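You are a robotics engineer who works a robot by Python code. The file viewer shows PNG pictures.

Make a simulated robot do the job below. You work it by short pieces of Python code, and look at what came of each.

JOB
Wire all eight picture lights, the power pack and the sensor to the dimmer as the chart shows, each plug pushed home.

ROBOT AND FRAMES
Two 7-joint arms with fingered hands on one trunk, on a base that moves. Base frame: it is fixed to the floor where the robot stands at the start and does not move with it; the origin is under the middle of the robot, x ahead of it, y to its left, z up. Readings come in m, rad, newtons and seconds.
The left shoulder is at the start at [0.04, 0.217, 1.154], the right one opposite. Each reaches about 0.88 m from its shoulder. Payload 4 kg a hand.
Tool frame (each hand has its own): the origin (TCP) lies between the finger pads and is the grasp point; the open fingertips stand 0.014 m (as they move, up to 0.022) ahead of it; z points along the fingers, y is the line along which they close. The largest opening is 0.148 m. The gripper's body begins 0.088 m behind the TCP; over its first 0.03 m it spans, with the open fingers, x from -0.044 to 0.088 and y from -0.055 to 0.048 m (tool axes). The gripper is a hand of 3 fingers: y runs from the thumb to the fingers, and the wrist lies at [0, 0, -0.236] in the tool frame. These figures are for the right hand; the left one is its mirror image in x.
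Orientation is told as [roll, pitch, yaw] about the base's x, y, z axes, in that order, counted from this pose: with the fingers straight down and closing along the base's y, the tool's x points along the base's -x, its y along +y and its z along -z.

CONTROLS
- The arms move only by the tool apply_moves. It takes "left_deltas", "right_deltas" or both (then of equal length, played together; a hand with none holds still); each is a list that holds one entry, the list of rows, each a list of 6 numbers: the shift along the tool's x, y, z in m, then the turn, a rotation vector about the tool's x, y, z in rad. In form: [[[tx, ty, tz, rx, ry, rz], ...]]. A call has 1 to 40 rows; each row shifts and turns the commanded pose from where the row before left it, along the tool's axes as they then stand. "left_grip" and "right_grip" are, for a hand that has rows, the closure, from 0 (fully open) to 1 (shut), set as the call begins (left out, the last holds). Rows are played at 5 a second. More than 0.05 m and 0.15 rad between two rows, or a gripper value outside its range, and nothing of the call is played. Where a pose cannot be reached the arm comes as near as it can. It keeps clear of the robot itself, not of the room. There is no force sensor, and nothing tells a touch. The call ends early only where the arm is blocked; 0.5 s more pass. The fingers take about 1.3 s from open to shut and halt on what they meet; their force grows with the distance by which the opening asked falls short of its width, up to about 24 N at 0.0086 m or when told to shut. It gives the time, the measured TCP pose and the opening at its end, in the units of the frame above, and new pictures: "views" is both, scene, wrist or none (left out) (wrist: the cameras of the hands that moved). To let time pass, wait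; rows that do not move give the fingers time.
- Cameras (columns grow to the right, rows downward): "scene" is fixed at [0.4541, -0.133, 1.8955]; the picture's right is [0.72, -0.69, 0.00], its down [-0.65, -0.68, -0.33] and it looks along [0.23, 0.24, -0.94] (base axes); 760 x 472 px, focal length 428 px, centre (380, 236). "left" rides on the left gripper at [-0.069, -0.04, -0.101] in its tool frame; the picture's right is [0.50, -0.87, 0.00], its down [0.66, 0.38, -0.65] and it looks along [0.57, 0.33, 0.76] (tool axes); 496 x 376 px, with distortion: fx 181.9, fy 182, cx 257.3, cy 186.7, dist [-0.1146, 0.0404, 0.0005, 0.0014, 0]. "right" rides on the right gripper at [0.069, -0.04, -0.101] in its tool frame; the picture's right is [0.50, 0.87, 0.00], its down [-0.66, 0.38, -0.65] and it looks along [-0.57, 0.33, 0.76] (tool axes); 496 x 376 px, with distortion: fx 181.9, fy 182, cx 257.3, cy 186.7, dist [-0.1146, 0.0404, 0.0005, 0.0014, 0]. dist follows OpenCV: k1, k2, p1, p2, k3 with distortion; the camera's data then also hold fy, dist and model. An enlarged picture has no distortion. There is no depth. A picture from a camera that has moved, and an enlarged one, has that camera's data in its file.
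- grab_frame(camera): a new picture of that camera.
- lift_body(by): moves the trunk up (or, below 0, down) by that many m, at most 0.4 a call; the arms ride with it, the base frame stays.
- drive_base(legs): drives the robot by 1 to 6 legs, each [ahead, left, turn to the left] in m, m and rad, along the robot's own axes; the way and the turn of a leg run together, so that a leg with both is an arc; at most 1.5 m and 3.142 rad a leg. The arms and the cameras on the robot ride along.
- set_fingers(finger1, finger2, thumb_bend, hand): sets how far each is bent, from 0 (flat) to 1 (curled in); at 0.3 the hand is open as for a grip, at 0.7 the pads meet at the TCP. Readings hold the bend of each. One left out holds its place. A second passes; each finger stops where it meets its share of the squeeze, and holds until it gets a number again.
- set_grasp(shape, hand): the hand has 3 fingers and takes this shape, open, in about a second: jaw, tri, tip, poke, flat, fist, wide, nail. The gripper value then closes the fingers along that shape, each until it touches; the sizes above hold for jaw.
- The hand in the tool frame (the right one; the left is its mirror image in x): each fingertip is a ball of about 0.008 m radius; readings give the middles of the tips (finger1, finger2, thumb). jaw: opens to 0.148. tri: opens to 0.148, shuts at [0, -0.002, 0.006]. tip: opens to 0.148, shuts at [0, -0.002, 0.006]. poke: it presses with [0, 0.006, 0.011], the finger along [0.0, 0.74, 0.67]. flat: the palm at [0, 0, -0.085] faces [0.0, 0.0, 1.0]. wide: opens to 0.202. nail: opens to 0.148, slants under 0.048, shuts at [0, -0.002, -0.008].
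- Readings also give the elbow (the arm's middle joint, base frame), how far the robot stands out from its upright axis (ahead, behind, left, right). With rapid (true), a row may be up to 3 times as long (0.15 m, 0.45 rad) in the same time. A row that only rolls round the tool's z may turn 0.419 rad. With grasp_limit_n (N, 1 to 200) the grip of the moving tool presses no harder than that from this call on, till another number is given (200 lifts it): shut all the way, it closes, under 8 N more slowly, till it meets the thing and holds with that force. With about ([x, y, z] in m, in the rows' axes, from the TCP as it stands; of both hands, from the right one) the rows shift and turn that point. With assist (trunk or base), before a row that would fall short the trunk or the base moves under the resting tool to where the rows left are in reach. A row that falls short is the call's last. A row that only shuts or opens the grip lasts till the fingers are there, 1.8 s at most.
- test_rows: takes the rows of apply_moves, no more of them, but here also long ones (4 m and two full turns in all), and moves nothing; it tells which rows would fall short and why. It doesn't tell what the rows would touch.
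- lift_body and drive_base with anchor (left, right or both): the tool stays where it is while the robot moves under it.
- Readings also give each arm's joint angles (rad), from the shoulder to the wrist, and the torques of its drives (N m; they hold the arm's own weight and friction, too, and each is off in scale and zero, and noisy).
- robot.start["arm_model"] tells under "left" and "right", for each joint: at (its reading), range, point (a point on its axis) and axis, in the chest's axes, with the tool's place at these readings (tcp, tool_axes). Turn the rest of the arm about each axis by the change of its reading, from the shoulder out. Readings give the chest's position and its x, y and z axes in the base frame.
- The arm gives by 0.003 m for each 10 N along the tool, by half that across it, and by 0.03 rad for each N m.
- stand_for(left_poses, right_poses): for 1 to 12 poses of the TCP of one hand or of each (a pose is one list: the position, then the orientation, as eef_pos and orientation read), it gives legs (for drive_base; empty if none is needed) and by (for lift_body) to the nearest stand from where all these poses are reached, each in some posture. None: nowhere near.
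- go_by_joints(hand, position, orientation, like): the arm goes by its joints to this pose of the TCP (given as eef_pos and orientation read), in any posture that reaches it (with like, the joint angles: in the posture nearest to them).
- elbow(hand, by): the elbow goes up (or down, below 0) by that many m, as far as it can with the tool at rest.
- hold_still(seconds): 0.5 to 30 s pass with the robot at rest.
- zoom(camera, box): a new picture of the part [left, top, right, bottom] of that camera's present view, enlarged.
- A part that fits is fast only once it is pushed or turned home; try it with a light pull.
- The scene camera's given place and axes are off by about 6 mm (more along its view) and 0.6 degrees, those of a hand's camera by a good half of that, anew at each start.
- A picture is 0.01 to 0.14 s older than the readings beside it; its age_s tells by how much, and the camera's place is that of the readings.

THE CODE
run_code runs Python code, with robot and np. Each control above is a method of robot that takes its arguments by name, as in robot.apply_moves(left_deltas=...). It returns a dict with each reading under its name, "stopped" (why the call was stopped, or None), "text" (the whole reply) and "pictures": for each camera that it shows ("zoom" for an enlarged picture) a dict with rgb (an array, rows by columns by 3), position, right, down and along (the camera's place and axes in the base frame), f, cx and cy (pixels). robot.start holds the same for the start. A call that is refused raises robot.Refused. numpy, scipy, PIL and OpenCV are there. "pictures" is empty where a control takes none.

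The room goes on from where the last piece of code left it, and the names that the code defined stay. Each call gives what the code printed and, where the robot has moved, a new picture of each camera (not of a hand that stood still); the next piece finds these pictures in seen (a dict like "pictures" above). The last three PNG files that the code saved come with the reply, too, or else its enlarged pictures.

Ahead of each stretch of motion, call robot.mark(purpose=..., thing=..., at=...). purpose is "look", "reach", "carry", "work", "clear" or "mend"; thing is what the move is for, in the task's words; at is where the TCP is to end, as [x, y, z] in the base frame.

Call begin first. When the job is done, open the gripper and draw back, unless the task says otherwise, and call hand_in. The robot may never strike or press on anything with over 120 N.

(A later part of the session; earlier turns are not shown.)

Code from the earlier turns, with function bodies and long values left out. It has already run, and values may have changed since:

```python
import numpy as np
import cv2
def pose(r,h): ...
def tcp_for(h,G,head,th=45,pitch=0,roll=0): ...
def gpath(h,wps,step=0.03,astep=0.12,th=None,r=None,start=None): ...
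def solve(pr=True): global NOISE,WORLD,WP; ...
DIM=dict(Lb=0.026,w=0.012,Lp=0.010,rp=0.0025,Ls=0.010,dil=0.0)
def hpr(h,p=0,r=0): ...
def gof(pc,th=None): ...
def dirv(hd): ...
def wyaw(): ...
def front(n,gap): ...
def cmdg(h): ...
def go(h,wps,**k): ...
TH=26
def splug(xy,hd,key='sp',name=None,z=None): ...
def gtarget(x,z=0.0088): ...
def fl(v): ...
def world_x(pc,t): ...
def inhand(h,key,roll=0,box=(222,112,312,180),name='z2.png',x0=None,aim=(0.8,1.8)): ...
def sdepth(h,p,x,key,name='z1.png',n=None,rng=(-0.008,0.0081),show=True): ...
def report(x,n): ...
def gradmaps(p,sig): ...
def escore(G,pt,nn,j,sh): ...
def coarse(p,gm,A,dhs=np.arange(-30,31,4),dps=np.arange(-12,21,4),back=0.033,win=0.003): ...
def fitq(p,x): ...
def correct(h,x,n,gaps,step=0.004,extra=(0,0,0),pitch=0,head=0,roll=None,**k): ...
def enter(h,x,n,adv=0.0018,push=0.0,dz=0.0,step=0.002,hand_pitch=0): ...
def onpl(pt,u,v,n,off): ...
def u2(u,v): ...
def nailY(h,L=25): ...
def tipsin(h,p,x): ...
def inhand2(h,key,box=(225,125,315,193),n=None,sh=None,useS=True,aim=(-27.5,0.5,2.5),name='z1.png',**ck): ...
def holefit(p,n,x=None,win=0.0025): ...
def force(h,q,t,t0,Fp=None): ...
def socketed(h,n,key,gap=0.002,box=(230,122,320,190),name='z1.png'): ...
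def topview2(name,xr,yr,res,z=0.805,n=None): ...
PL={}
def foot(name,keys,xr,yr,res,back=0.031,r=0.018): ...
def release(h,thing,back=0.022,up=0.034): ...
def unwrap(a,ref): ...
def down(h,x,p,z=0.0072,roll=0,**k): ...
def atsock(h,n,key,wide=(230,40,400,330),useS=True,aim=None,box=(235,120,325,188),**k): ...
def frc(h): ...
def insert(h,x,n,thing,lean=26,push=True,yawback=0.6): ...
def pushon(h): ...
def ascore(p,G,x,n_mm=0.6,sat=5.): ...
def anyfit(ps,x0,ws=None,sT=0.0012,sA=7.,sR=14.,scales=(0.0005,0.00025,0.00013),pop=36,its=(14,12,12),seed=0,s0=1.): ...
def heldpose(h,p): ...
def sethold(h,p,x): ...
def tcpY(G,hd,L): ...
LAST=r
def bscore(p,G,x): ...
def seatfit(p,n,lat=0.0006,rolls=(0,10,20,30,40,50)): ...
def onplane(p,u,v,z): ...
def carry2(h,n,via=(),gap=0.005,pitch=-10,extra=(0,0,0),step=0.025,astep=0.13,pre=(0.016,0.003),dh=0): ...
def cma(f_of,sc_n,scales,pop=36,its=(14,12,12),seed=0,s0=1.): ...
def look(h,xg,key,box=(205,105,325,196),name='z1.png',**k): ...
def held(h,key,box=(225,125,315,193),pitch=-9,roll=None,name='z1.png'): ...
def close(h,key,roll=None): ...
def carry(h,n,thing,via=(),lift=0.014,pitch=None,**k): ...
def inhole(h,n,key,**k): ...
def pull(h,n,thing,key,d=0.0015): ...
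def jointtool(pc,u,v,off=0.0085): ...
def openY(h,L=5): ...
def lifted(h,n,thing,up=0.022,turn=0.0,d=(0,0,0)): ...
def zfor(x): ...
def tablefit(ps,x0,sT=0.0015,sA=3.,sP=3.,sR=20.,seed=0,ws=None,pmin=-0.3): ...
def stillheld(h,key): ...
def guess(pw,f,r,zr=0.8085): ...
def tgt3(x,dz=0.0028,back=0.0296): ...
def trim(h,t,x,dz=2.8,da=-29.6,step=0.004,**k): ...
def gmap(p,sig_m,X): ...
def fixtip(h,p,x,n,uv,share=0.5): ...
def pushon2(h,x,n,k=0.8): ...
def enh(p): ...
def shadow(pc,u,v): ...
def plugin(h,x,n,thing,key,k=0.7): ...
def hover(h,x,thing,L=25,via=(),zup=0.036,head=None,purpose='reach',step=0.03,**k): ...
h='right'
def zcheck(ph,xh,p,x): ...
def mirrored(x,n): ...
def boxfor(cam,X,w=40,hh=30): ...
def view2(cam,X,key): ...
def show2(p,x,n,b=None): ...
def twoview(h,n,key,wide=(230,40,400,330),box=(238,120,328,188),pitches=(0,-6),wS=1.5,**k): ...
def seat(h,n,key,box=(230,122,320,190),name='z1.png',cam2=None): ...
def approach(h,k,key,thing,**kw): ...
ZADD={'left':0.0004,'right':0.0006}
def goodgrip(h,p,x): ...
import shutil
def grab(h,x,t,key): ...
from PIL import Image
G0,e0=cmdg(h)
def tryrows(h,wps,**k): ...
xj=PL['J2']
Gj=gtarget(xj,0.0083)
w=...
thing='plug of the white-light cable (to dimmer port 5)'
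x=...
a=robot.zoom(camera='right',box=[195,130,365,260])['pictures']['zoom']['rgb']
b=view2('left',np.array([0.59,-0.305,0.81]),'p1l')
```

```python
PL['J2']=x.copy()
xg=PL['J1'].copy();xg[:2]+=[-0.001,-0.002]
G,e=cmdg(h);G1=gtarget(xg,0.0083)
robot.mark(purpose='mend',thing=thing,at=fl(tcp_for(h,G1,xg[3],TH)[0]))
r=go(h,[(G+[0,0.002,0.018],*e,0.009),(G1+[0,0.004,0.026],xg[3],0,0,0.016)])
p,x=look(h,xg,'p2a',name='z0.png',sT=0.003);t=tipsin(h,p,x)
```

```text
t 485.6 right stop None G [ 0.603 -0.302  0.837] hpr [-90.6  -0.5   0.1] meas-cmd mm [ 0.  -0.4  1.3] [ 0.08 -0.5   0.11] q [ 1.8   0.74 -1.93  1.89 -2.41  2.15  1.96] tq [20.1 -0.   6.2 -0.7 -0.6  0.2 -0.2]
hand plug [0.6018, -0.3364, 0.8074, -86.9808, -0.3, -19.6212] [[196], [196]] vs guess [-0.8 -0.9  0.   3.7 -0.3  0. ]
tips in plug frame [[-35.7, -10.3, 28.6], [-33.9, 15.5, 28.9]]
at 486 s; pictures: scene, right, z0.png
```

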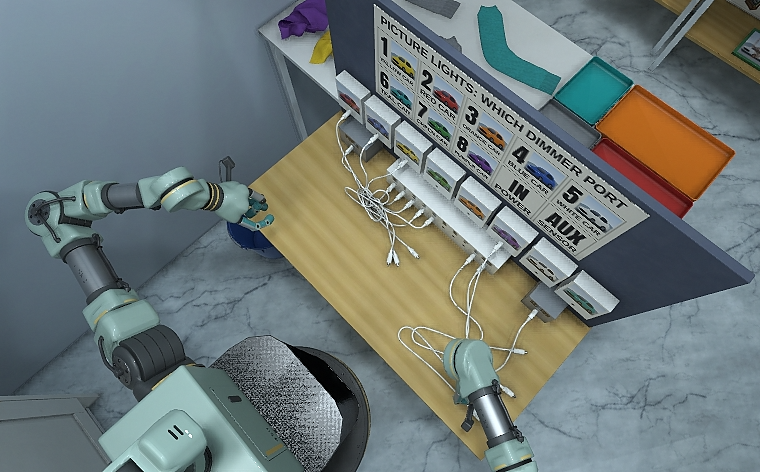

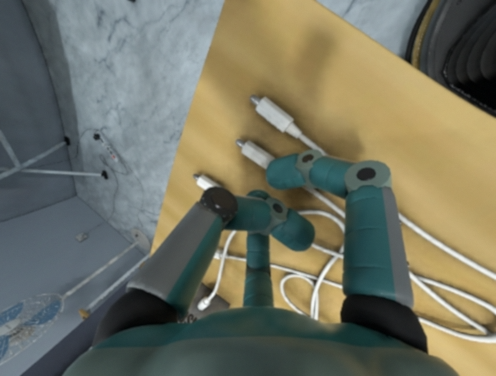

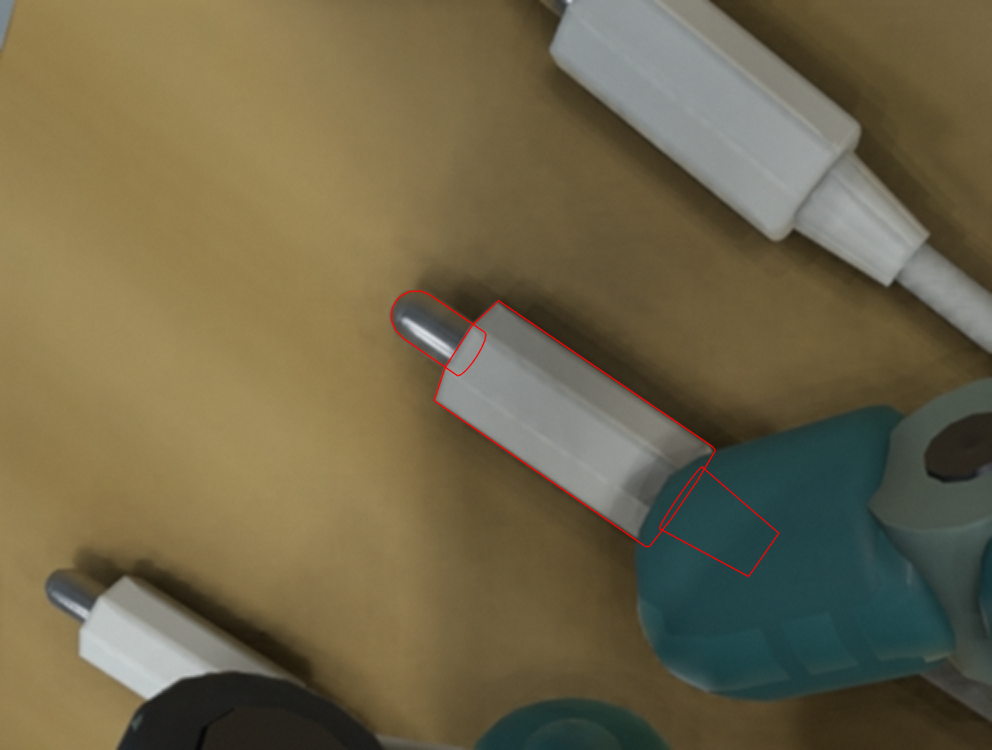

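```python
nailY(h,22)
Gc,ec=cmdg(h);print(Gc,ec)
robot.mark(purpose='reach',thing=thing,at=fl(tcp_for(h,gtarget(x,0.0098),x[3],TH)[0]))
r=down(h,x,p,z=zfor(x)+ZADD[h],roll=-2)
p,x=look(h,x,'p2b',box=(215,115,325,198));t=tipsin(h,p,x)
```

```text
[ 0.603 -0.302  0.836] [-90.715  -3.      0.   ]
t 487.0 right stop None G [ 0.602 -0.306  0.812] hpr [-86.9   0.2  -2.3] meas-cmd mm [1.2 0.8 0.9] [ 0.15 -0.1  -0.24] q [ 1.74  0.78 -1.9   1.88 -2.38  2.06  1.9 ] tq [18.2 -0.2  6.1 -0.5 -0.5  0.2 -0.2]
force [-0.2  0.2 -2.4] [[0.013, 0.0075, -0.0083], [-0.0126, 0.0077, -0.0082]]
hand plug [0.602, -0.3353, 0.8074, -87.016, -0.3, -18.8665] [[193], [193]] vs guess [ 0.1  1.2  0.  -0.   0.   0. ]
tips in plug frame [[-29.0, -11.9, 4.9], [-29.3, 13.6, 3.7]]
at 487 s; pictures: scene, right, z1.png
```

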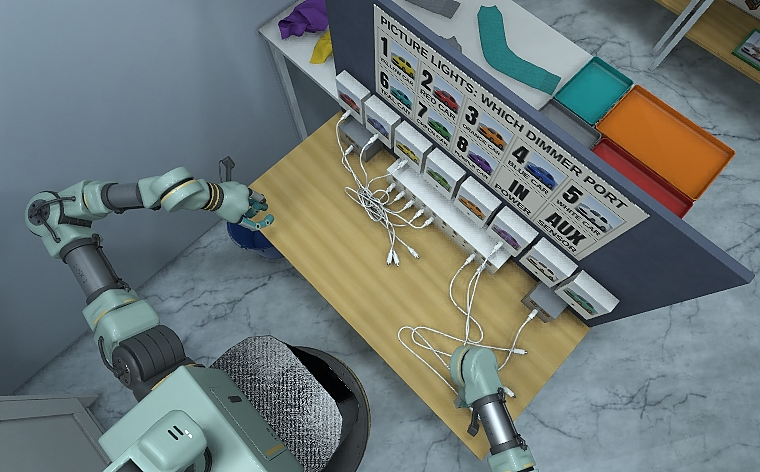

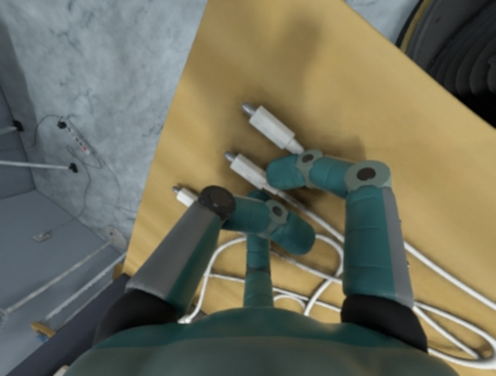

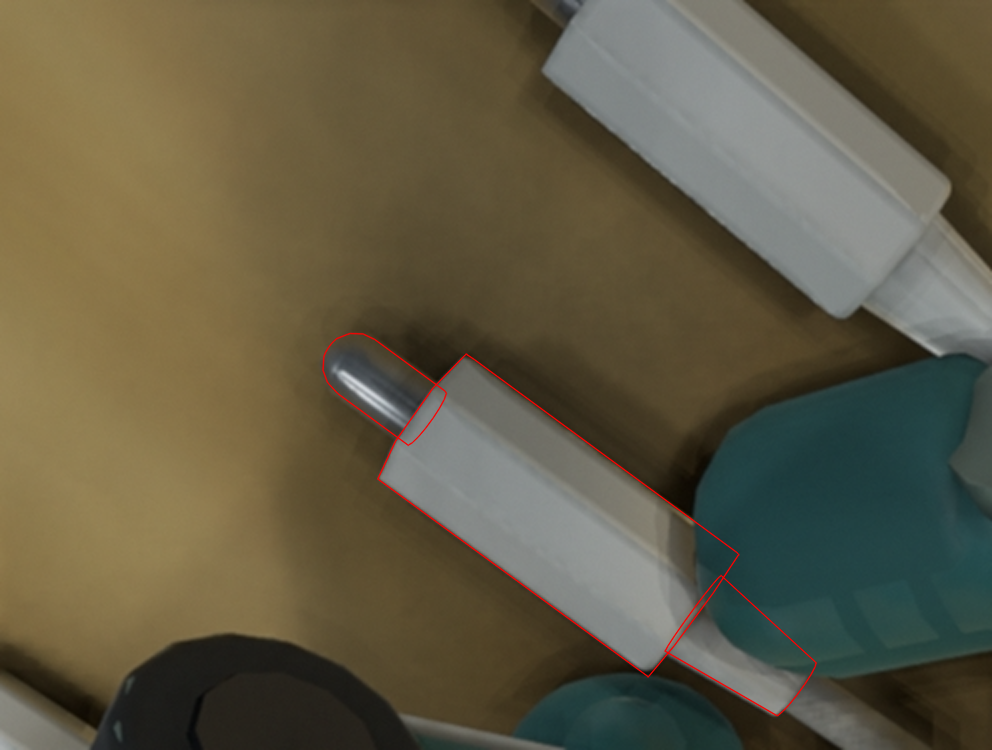

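```python
ok,p,x=grab(h,x,t,'p3');print(ok,x,cmdg(h))
```

```text
trim [-0.8 -0.9 -1.4]
t 488.3 right stop None G [ 0.6   -0.306  0.81 ] hpr [-86.9   0.2  -2.3] meas-cmd mm [ 0.7  0.5 -0.1] [ 0.15 -0.1  -0.24] q [ 1.73  0.78 -1.9   1.89 -2.39  2.06  1.91] tq [17.6 -0.5  5.9  0.4 -0.3  0.2 -0.2]
hand plug [0.6008, -0.3366, 0.8074, -87.1253, -0.3, -17.2759] [[191], [191]] vs guess [-1.2 -1.4  0.  -0.1  0.   0. ]
tips in plug frame [[-30.0, -13.3, 2.2], [-29.5, 12.5, 0.9]]
not closed
False [  0.601  -0.337   0.807 -87.125  -0.3   -17.276] (array([ 0.599, -0.306,  0.81 ]), array([-87.013,   0.33 ,  -2.106]))
at 488 s; pictures: scene, 1344_zoom.png
```

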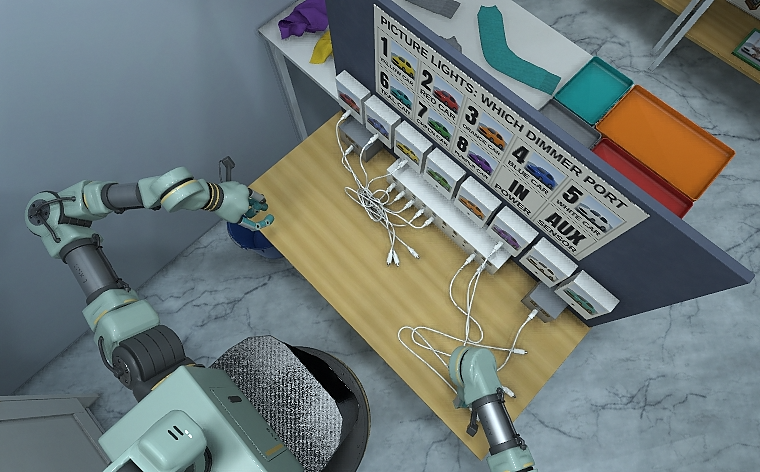

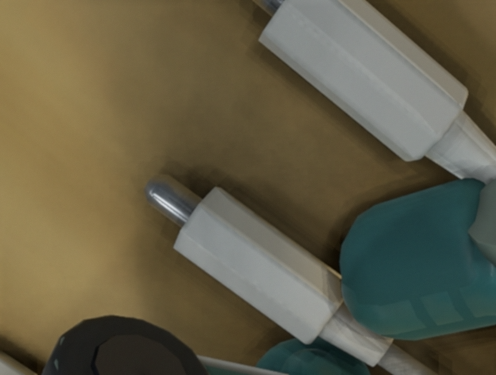

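```python
p,x=look(h,x,'p3b',box=(215,115,325,198));t=tipsin(h,p,x)
print(LAST[h+'_fingertips'],gof(p),cmdg(h))
```

```text
hand plug [0.6008, -0.3366, 0.8074, -87.0808, -0.3, -17.2826] [[195], [195]] vs guess [-0. -0.  0.  0.  0. -0.]
tips in plug frame [[-30.0, -13.2, 2.2], [-29.5, 12.5, 0.9]]
[[0.013, 0.0075, -0.0083], [-0.0128, 0.0071, -0.0078], [0.0001, 0.0283, -0.0395]] (array([ 0.599, -0.306,  0.81 ]), array([-86.885,   0.166,  -2.241])) (array([ 0.599, -0.306,  0.81 ]), array([-87.013,   0.33 ,  -2.106]))
at 488 s; pictures: z1.png
```

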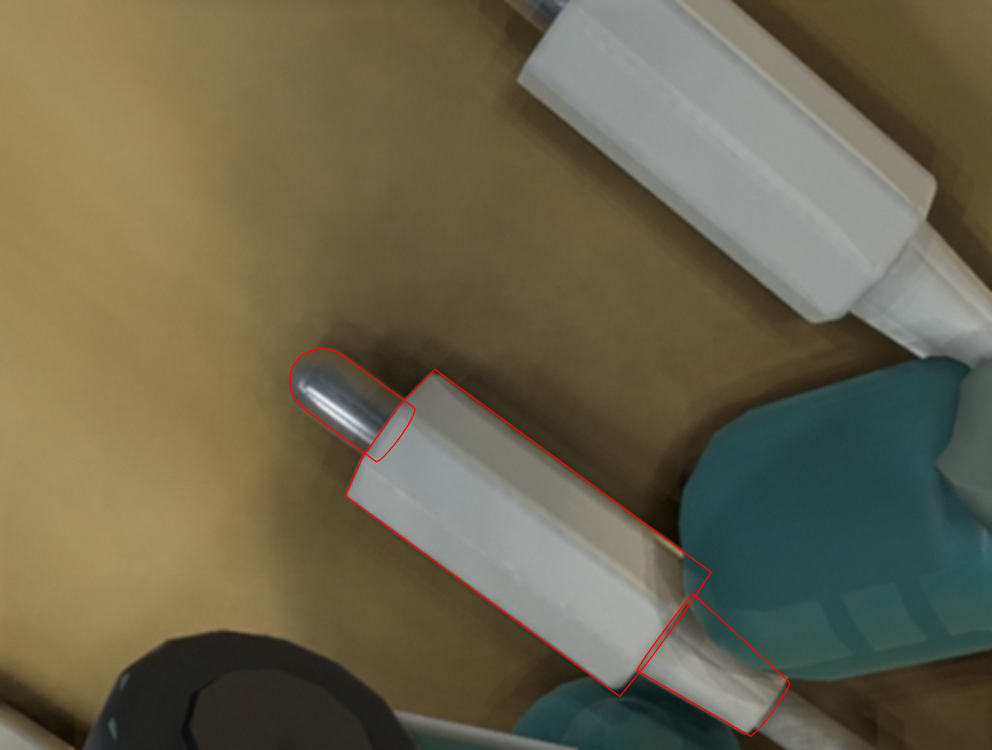

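```python
G,e=cmdg(h);r=go(h,[(G+[0.0003,0,0.0012],e[0],e[1],e[2]+0.7,0.004)])
p,x=look(h,x,'p3c',box=(215,115,325,198),name=None);t=tipsin(h,p,x)
if 2.0<t[:,2].mean()<4.1:
    p,x=close(h,'p3d',roll=x[5]);shutil.move('z1.png','z0.png');ok=goodgrip(h,p,x);print(x,cmdg(h))
```

```text
t 489.1 right stop None G [ 0.601 -0.306  0.81 ] hpr [-86.7   0.2  -1.7] meas-cmd mm [ 1.4 -0.1 -0.9] [ 0.27 -0.1  -0.31] q [ 1.73  0.78 -1.9   1.89 -2.39  2.06  1.92] tq [18.3 -0.6  6.  -0.8 -0.5  0.2 -0.3]
hand plug [0.6008, -0.3363, 0.8074, -87.084, -0.3, -17.2367] [[196], [196]] vs guess [-0.   0.3  0.  -0.   0.   0. ]
tips in plug frame [[-28.2, -11.7, 2.5], [-30.9, 13.5, -0.2]]
at 489 s; pictures: scene, 1349_zoom.png
```

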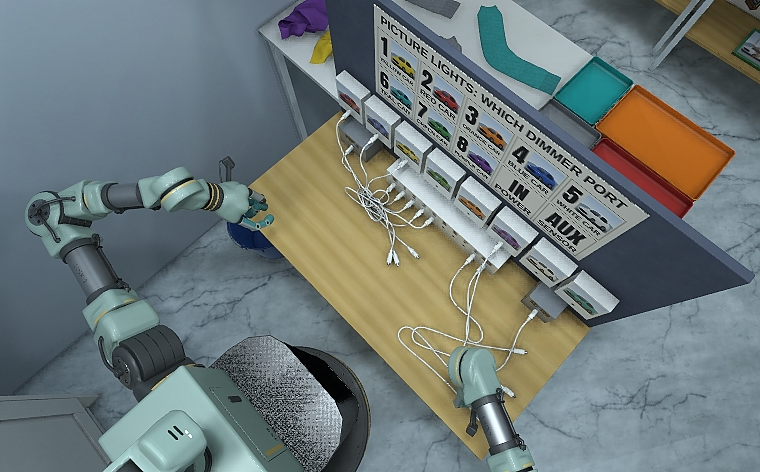

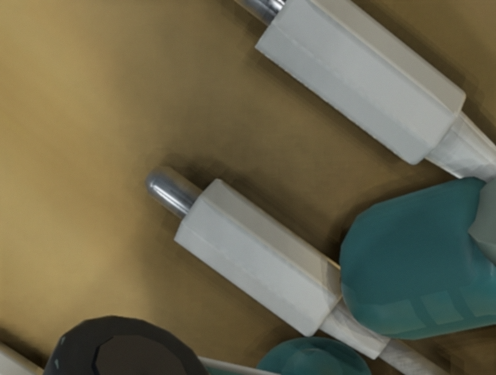

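```python
print(LAST[h+'_fingertips'],gof(p),cmdg(h))
P,R=pose(LAST,h)
Tn=np.array([[0.013,0.0075,-0.0083],[-0.0128,0.0075,-0.0083]]);print(((P+Tn@R.T-x[:3])@hpr(x[3],x[4])*1e3).round(1))
xx,q,m=anyfit([p],x.copy(),its=(10,8,6));print(xx.round(4),q,((P+Tn@R.T-xx[:3])@hpr(xx[3],xx[4])*1e3).round(1))
```

```text
[[0.0127, 0.0052, -0.008], [-0.0126, 0.0083, -0.0071], [-0.0001, 0.0286, -0.0418]] (array([ 0.6  , -0.306,  0.81 ]), array([-86.759,   0.233,  -1.698])) (array([ 0.6  , -0.306,  0.811]), array([-87.013,   0.33 ,  -1.406]))
[[-29.5 -11.2   2.4]
 [-29.7  14.6   1.6]]
[  0.602  -0.337   0.806 -87.136  -0.478 -17.758] [208] [[-29.9 -12.1   4. ]
 [-30.1  13.7   3.2]]
at 489 s; pictures: none, as the robot has not moved
```

```python
p,x=close(h,'p3d',roll=x[5]);shutil.move('z1.png','z0.png');ok=goodgrip(h,p,x);print(x,cmdg(h))
topview2('top.png',(0.54,0.88),(-0.42,0.12),0.0005)
```

```text
bend [0.75, 0.75, 1.0] r [0.008 0.009 0.027] z [-0.011 -0.011 -0.04 ] pair dist 0.038
[[0.0071, 0.0031, -0.0114], [-0.0086, 0.0019, -0.0109]] tip distance 15.8
score [[197], [199]] slide -0.8 in hand: yaw,pitch [  3.8 -18.6] tips [[-32.8, -9.6, 5.6], [-30.6, 6.0, 4.3]]
good grip True
[  0.607  -0.34    0.818 -82.467 -18.308   2.83 ] (array([ 0.607, -0.341,  0.82 ]), array([-82.786, -18.214,  -1.454]))
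at 490 s; pictures: scene, z0.png, top.png
```

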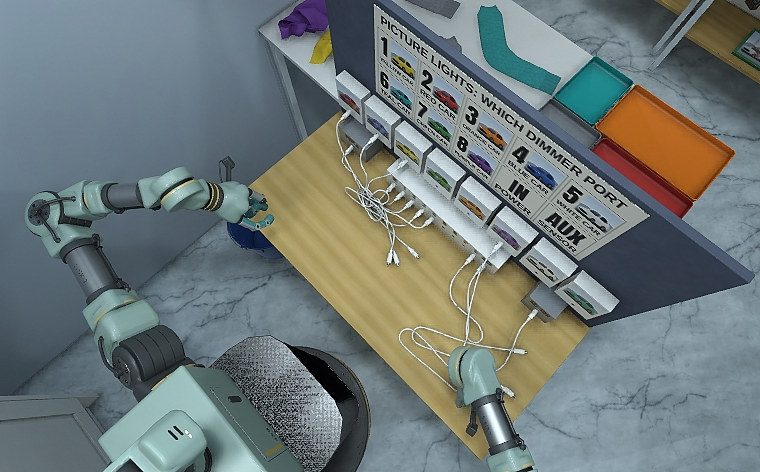

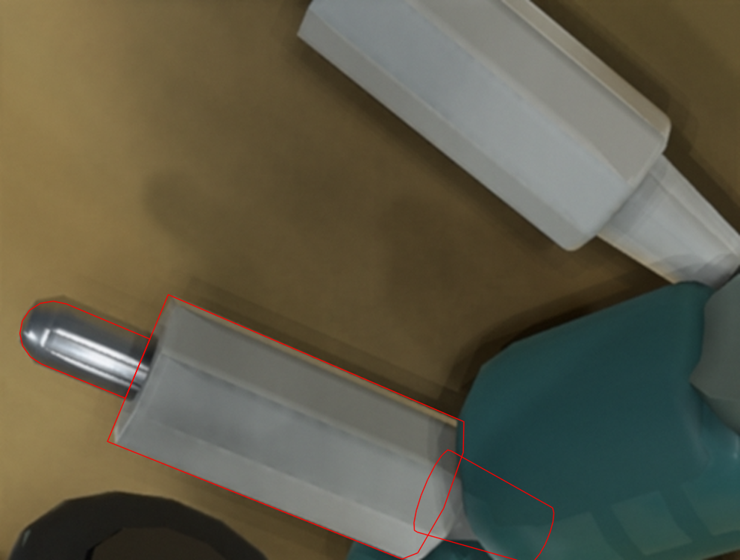

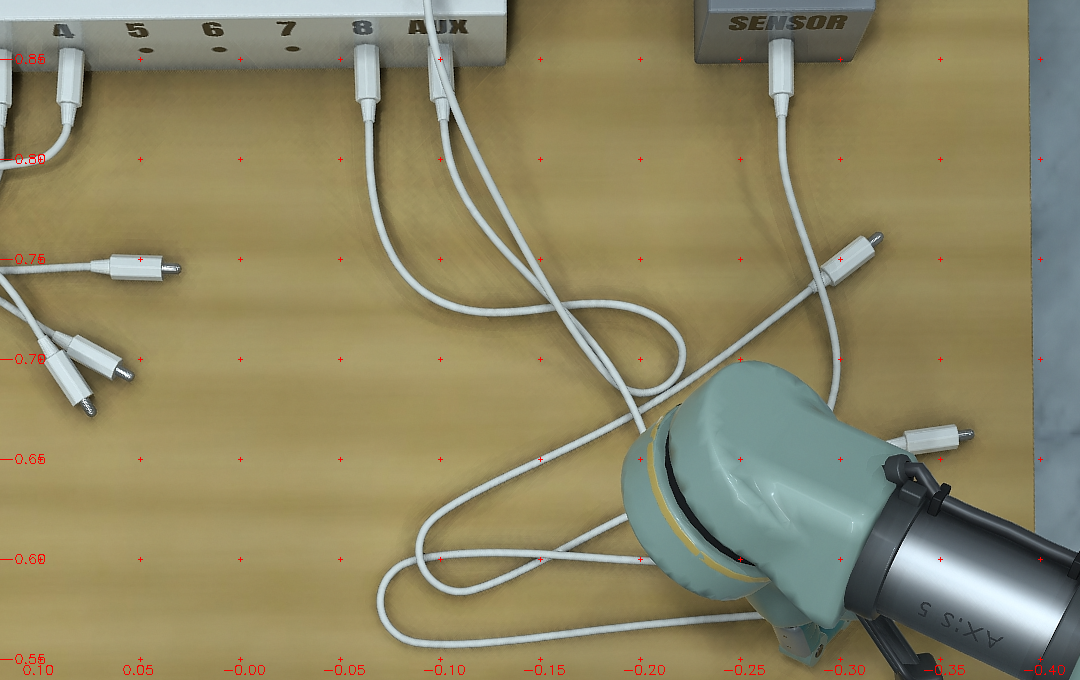

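```python
r=carry(h,'5',thing,via=[((0.668,-0.275,0.875),-55),((0.72,-0.14,0.90),-18),((0.775,0.005,0.878),8)],gap=0.006,pitch=-17,pre=(0.014,0.004))
frc(h)
p,x=twoview(h,'5','p4',pitches=(0,6))
```

```text
t 495.4 right stop None G [0.832 0.043 0.824] hpr [  0.8 -17.2  -0.3] meas-cmd mm [ 2.1  1.4 -2.1] [ 0.11 -0.19 -0.32] q [ 1.61 -0.07 -1.77  0.88 -2.16  1.49  0.63] tq [25.5  2.   4.8 -1.4 -0.6 -0.1 -0.2]
[[0.0072, 0.0048, -0.0115], [-0.0086, 0.0019, -0.0109]] tip distance 16.1 elbow [0.5319, -0.1624, 1.063]
force [-0.8 -2.2  6. ]
locate [ 0.2 -0.  -0.3] hole [-0.1  0.1  0. ] 608 left hole [-0.2  0.2 -0.2] 568
 mono [180] -15.1 slide -3.2 both [176, 151] 400 mid [-31.8  -1.1   4. ] tip-socket [-7.2 -6.4  0.4] F-socket [-15.9  -5.4  -2.9] head,pitch -6.6 -20.3
 mono [179] -15.1 slide -3.6 both [163, 143] 375 mid [-31.7  -1.1   4. ] tip-socket [-7.3 -6.   0.5] F-socket [-16.   -5.1  -2.8] head,pitch -6.2 -20.7
in hand: yaw,pitch [ -3.  -21.7] tips [[-32.9, -9.1, 4.2], [-30.7, 6.9, 3.7]]
tip-socket [-7.2 -6.4  0.4] F-socket [-15.9  -5.4  -2.9] head,pitch -6.6 -20.3
at 495 s; pictures: scene, right, z1.png
```

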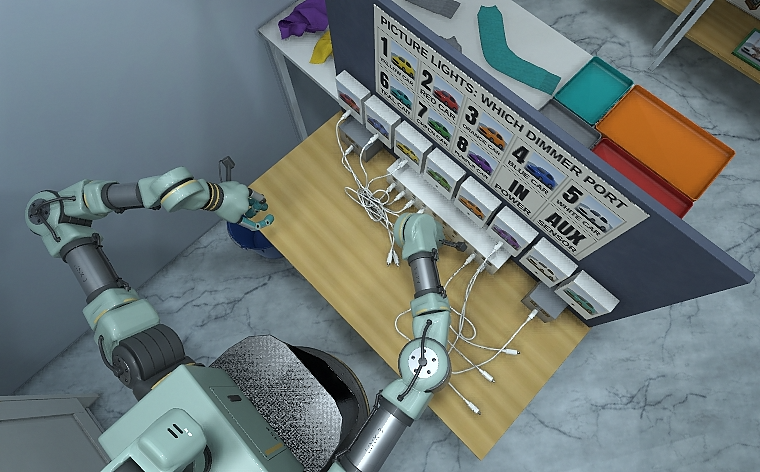

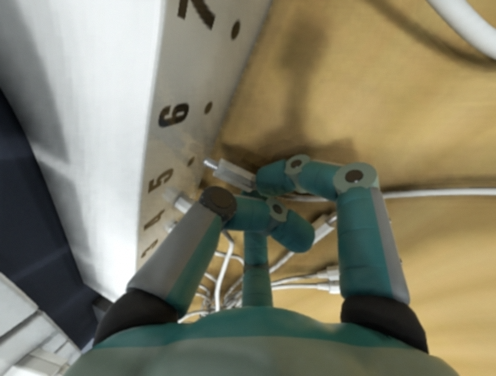

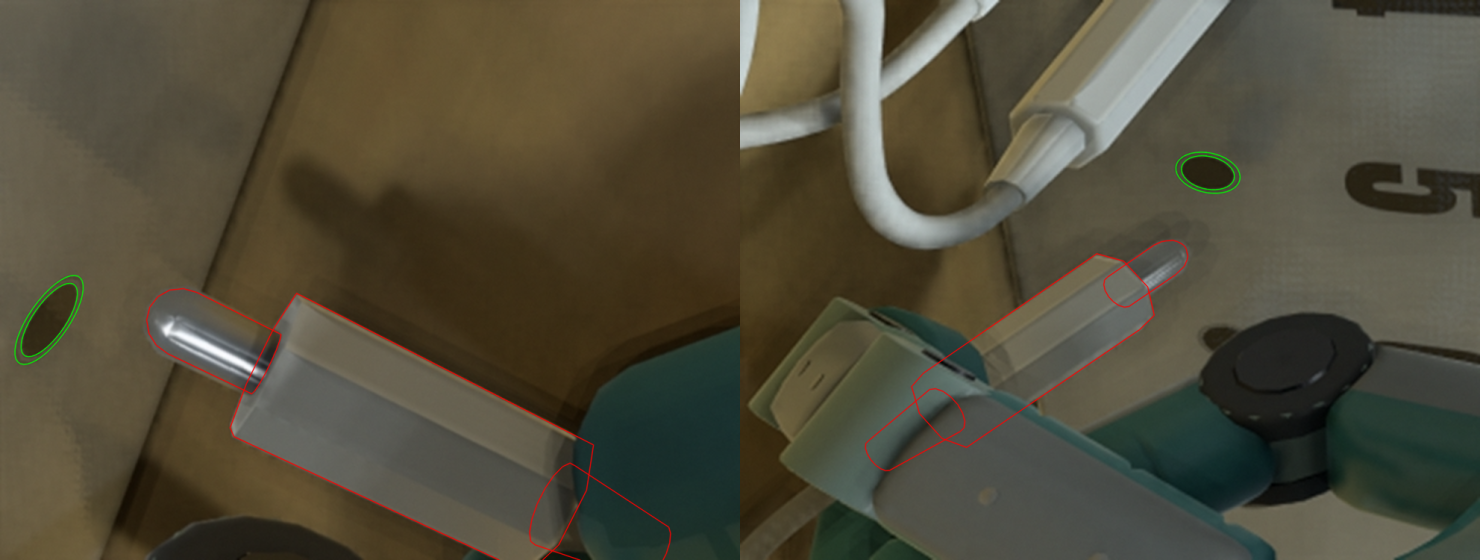

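```python
p,x=plugin(h,x,'5',thing,'p5')
```

```text
lean now 20.6 hand heading -3.6
t 498.7 None tcp [0.817 0.042 0.826] meas-cmd [ 1.7  1.1 -1.5] tq [24.1  1.9  5.5 -1.5 -0.8 -0.4 -0.2]
[[0.0059, 0.0061, -0.0107], [-0.009, 0.0045, -0.0101]]
force [ 2.2  1.2 -1.7]
locate [-0.2 -0.  -0.6] hole [-0.1 -0.3 -0.2] 214 left hole [-0.2  0.2 -0.2] 218
 mono [172] -15.1 slide -2.0 both [163, 193] 451 mid [-32.5  -1.3   3.6] tip-socket [ 0.1 -4.  12.7] F-socket [-8.7 -2.9  9.9] head,pitch -6.9 -17.6
in hand: yaw,pitch [ -7.8 -13.7] tips [[-32.4, -8.8, 3.5], [-32.7, 6.2, 3.6]]
tip-socket [ 0.1 -4.  12.7] F-socket [-8.7 -2.9  9.9] head,pitch -6.9 -17.6
on the axis by a slide of 13.1 tip [3.5 3.3 2.3]
not pushed
at 499 s; pictures: scene, right, z0.png
```

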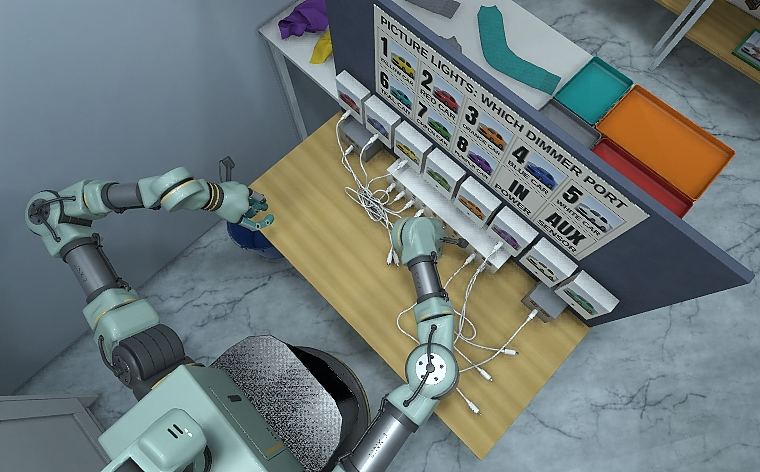

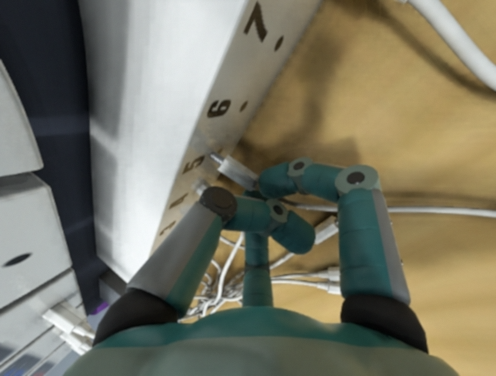

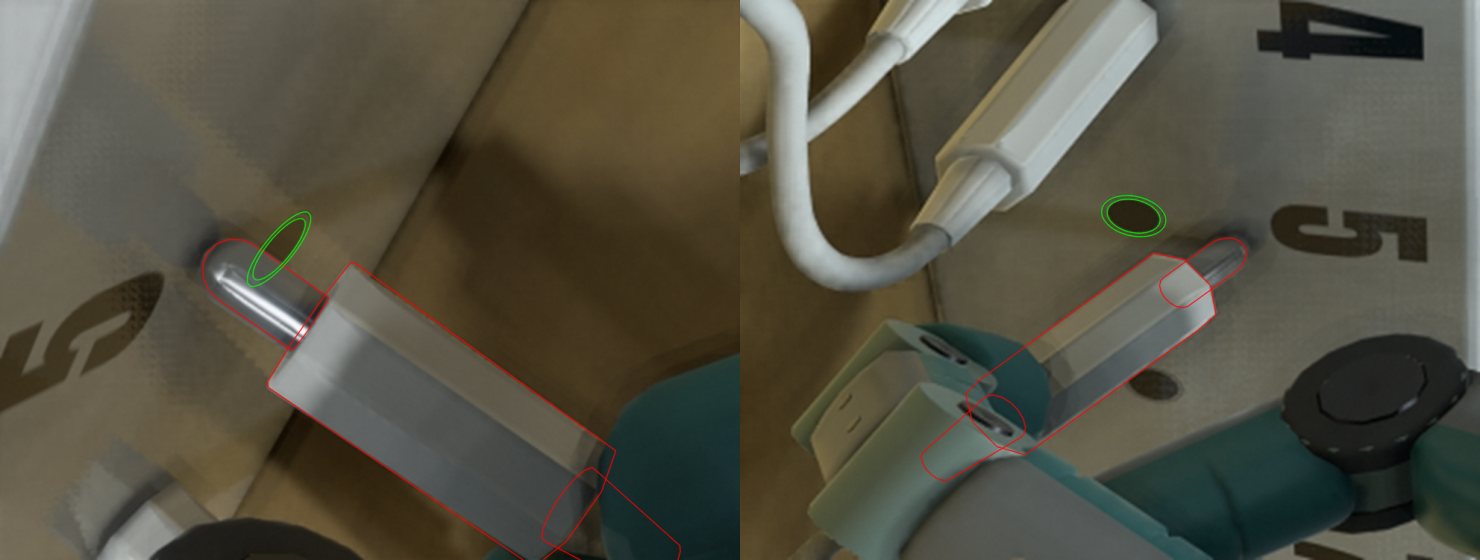

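```python
G,e=cmdg(h);print(G,e)
Gm=x[:3];off=G-Gm;print('cmd-meas',off*1e3)
hd=wyaw()-3;pt=-11
Ft=WORLD['5']-0.0025*dirv(wyaw())-hpr(hd,pt)[:,0]*DIM['Lp']+off*0.7
robot.mark(purpose='mend',thing=thing,at=fl(tcp_for(h,Ft,hd,TH,pt)[0]))
r=go(h,[(G+[-0.004,0,-0.001],*e,0.004),(Ft-[0.001,0,0],hd,pt,0,0.005),(Ft,hd,pt,0,0.003)],astep=0.05)
p,x=twoview(h,'5','p6',pitches=(0,-5))
```

```text
[0.838 0.04  0.841] [ -6.175 -17.486   0.326]
cmd-meas [ 0.112 -0.816  1.662]
t 500.2 right stop None G [0.835 0.044 0.827] hpr [ -2.1 -11.3  -0.3] meas-cmd mm [ 0.4  1.1 -1.5] [ 0.21 -0.31 -0.33] q [ 1.62 -0.06 -1.75  0.84 -2.09  1.46  0.44] tq [24.2  0.8  5.1 -2.  -0.6 -0.2 -0.1]
locate [0.4 0.2 0.1] hole [-0.  -0.2 -0.2] 455 left hole [-0.1  0.2 -0.2] 401
 mono [187] -9.0 slide -1.2 both [183, 171] 439 mid [-33.   -1.5   4.4] tip-socket [-1.4  1.3 -0.5] F-socket [-10.5   1.6  -2.3] head,pitch -2.1 -11.2
 mono [188] -9.1 slide -0.8 both [183, 170] 438 mid [-33.   -1.5   4.3] tip-socket [-1.3  1.3 -0.5] F-socket [-10.5   1.6  -2.3] head,pitch -2.1 -11.2
in hand: yaw,pitch [ -7.1 -13.6] tips [[-32.9, -9.0, 4.4], [-33.1, 6.0, 4.4]]
tip-socket [-1.4  1.3 -0.5] F-socket [-10.5   1.6  -2.3] head,pitch -2.1 -11.2
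at 500 s; pictures: scene, right, z1.png
```

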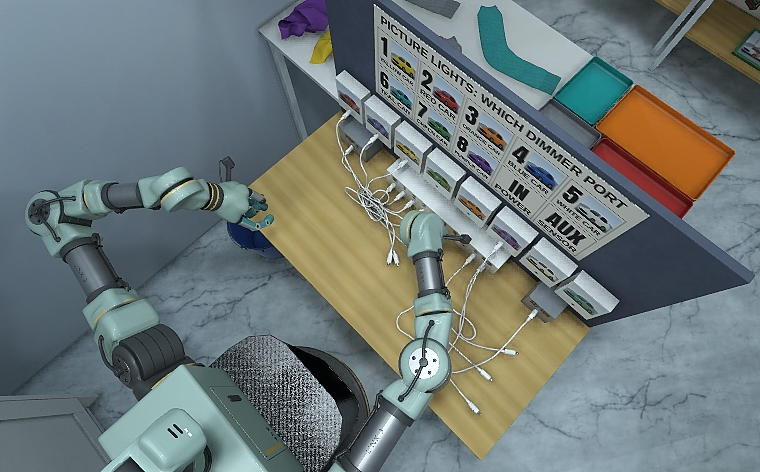

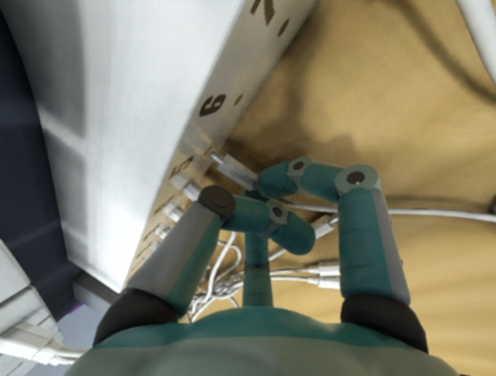

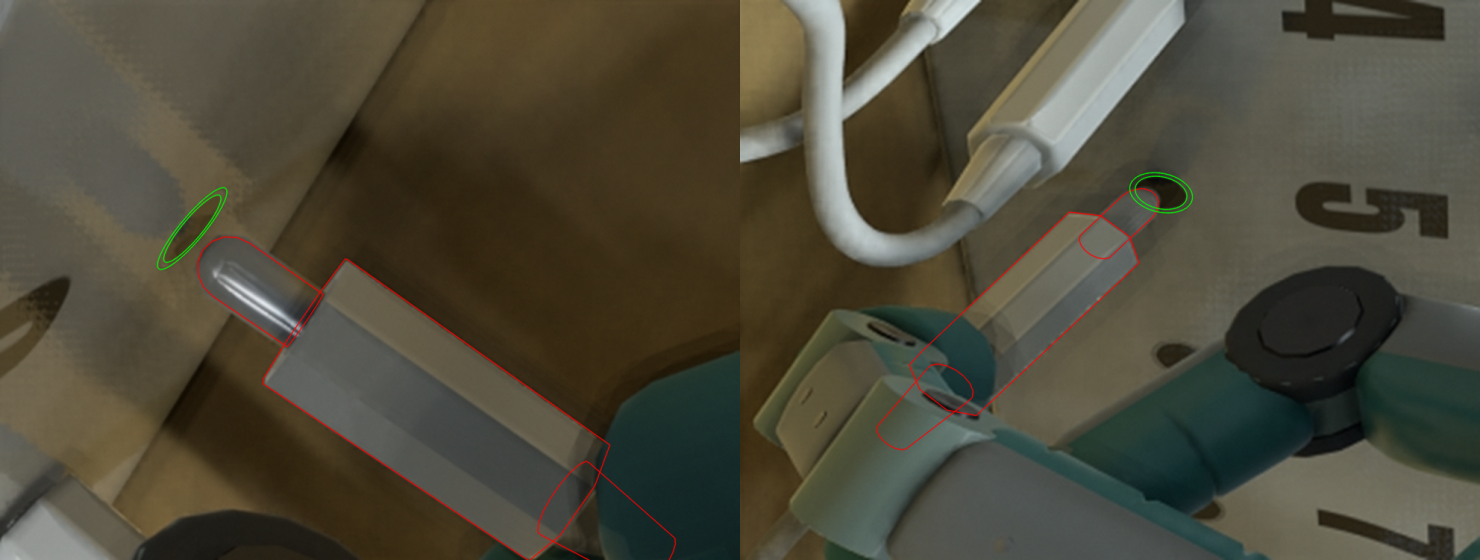

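```python
p,x=plugin(h,x,'5',thing,'p7')
```

```text
lean now 19.4 hand heading 4.9
t 502.1 None tcp [0.816 0.043 0.825] meas-cmd [-0.7  3.4 -3. ] tq [27.9  4.2  5.4 -2.6 -1.7 -0.7 -0.1]
[[0.0067, 0.0069, -0.0107], [-0.0094, 0.0053, -0.0097]]
force [ 2.7 -2.1  4.5]
locate [ 0.7 -0.   0.1] hole [ 0.  -0.3 -0.2] 187 left hole [-0.1  0.2 -0.2] 211
 mono [181] 0.4 slide -2.0 both [182, 178] 448 mid [-34.1  -1.9   4.5] tip-socket [ 2.9 -0.1  0. ] F-socket [-6.4  0.4 -0.3] head,pitch -3.0 -2.3
in hand: yaw,pitch [-6.   1.4] tips [[-34.2, -10.0, 4.6], [-34.0, 6.2, 4.3]]
tip-socket [ 2.9 -0.1  0. ] F-socket [-6.4  0.4 -0.3] head,pitch -3.0 -2.3
on the axis by a slide of 0.1 tip [ 3.  -0.1 -0.1]
tail error [ 0.  -2.   1.5]
t 503.7 None tcp [0.827 0.043 0.831] meas-cmd [-6.5  4.7 -2.1] tq [29.8  6.1  5.1 -6.5 -3.3 -2.8 -0.2]
[[0.0068, 0.0119, -0.0097], [-0.0097, 0.0105, -0.0095]]
force [15.6 -0.5  2.9]
hand gap -1.25 86 62  left gap -1.0 118 92
at 504 s; pictures: scene, right, z0.png, z1.png
```

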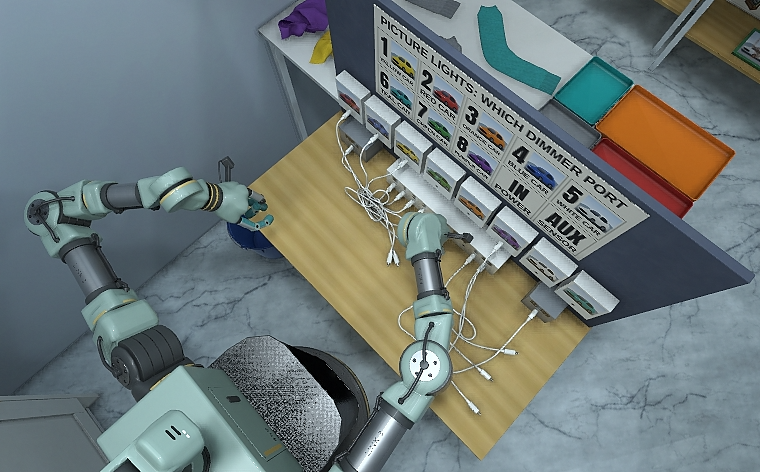

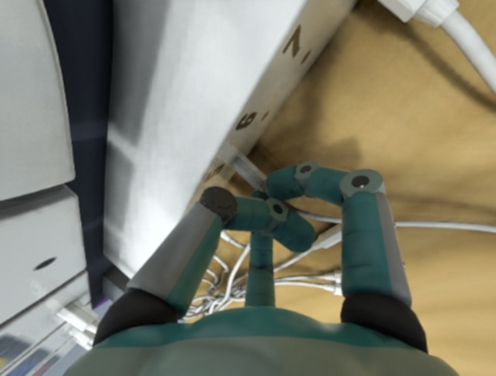

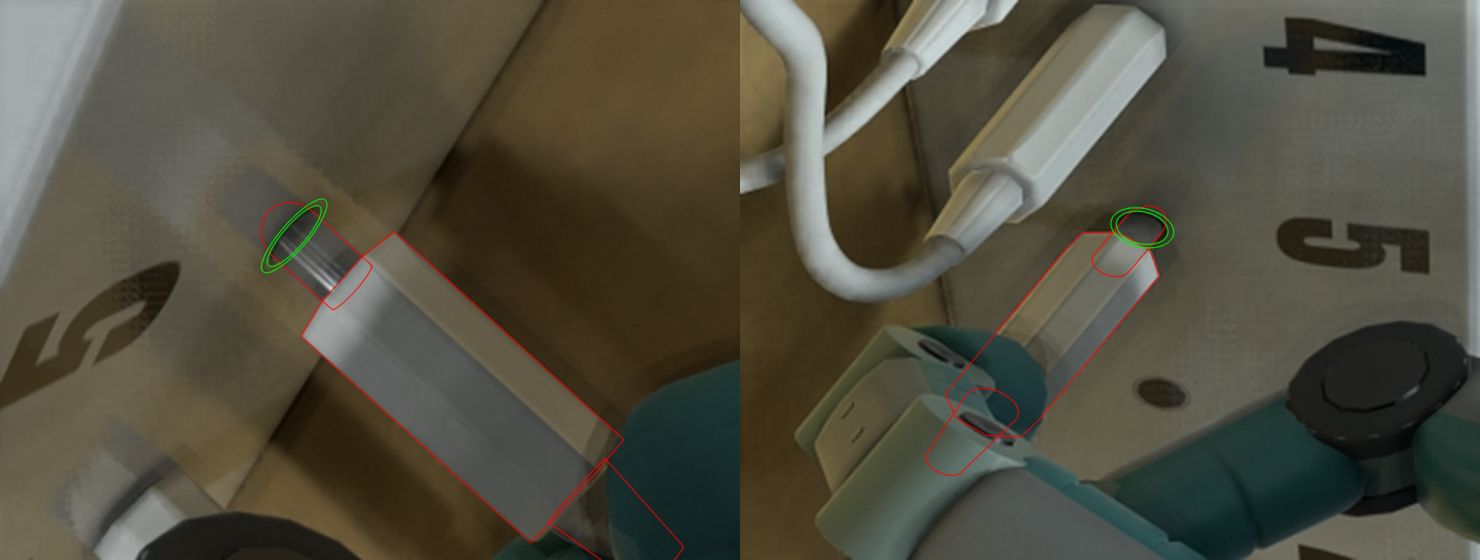

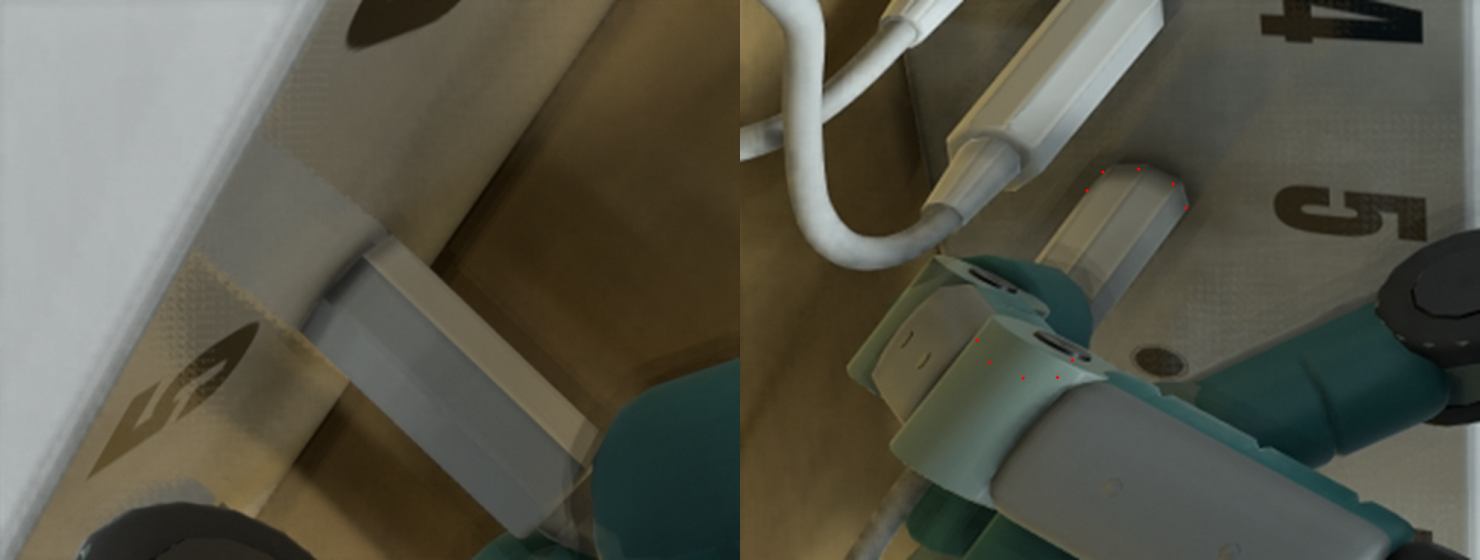

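```python
im=pull(h,'5',thing,'p8')
topview2('top.png',(0.52,0.88),(-0.42,0.02),0.0004)
```

```text
t 504.8 None tcp [0.82  0.039 0.828] meas-cmd [ 1.5  1.4 -0.4] tq [24.6  3.2  5.  -1.5 -0.4  0.6 -0.2]
force [-4.4 -3.7  2.4]
hand gap 1.0 150 129  left gap 1.25 131 112
at 505 s; pictures: scene, right, z1.png, top.png
```

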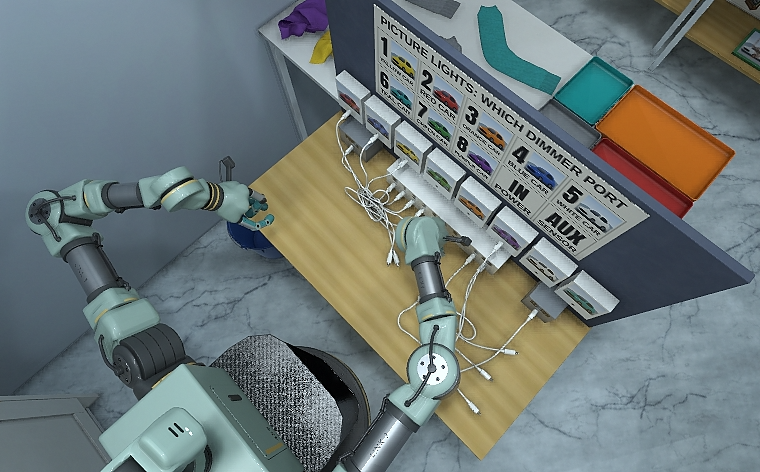

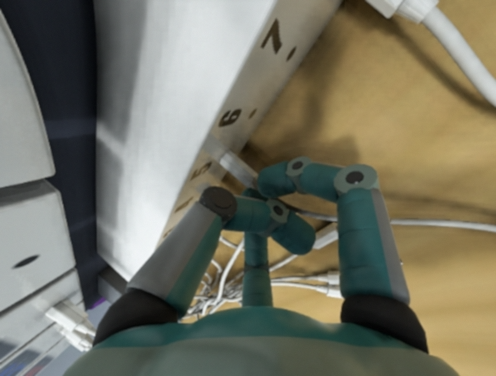

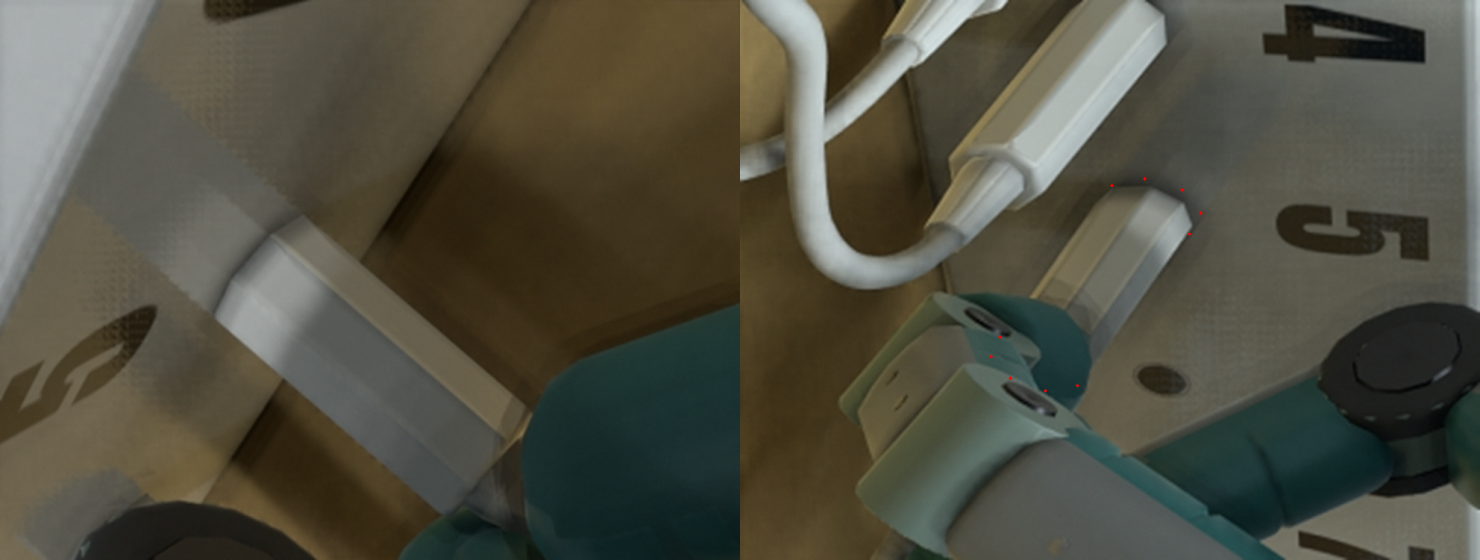

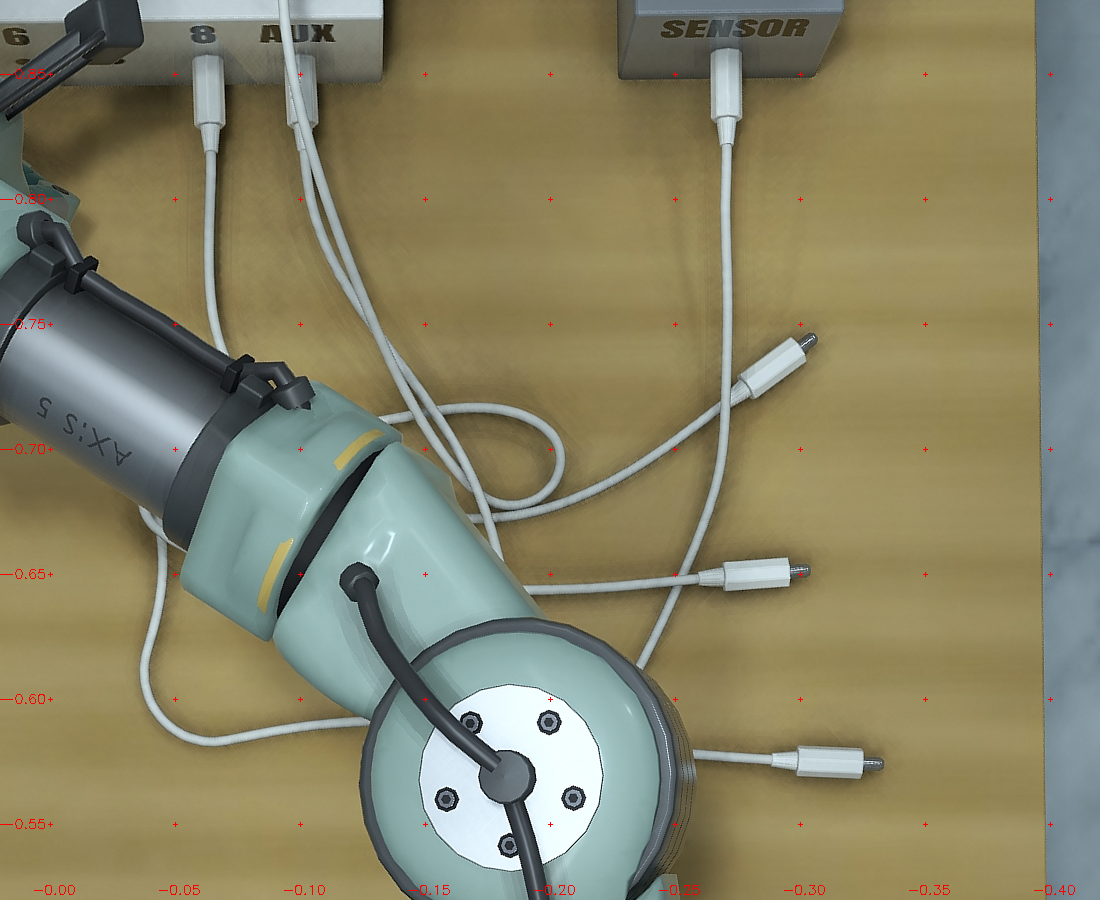

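```python
ims=[]
for k,xy,hd in[('I2',(0.651,-0.295),-88),('I1',(0.741,-0.299),-53),('J2',(0.574,-0.325),-92)]:
    PL[k],im=splug(xy,hd,key='s'+k);ims.append(cv2.resize(im,(466,400)))
Image.fromarray(np.hstack(ims)).save('z0.png')
foot('top.png',['I1','I2','J2'],(0.54,0.80),(-0.36,-0.16),0.00025,back=0.030,r=0.015)
```

```text
scene plug [0.651, -0.2945, 0.8074, -85.704, 0.0, 9.1372] (1.7, [173])
scene plug [0.7396, -0.2984, 0.8074, -53.5928, 0.0, 6.8965] (0.92, [170])
scene plug [0.5745, -0.3237, 0.8074, -92.4326, 0.0, 13.7808] (0.18, [166])
at 505 s; pictures: z0.png, top.png
```

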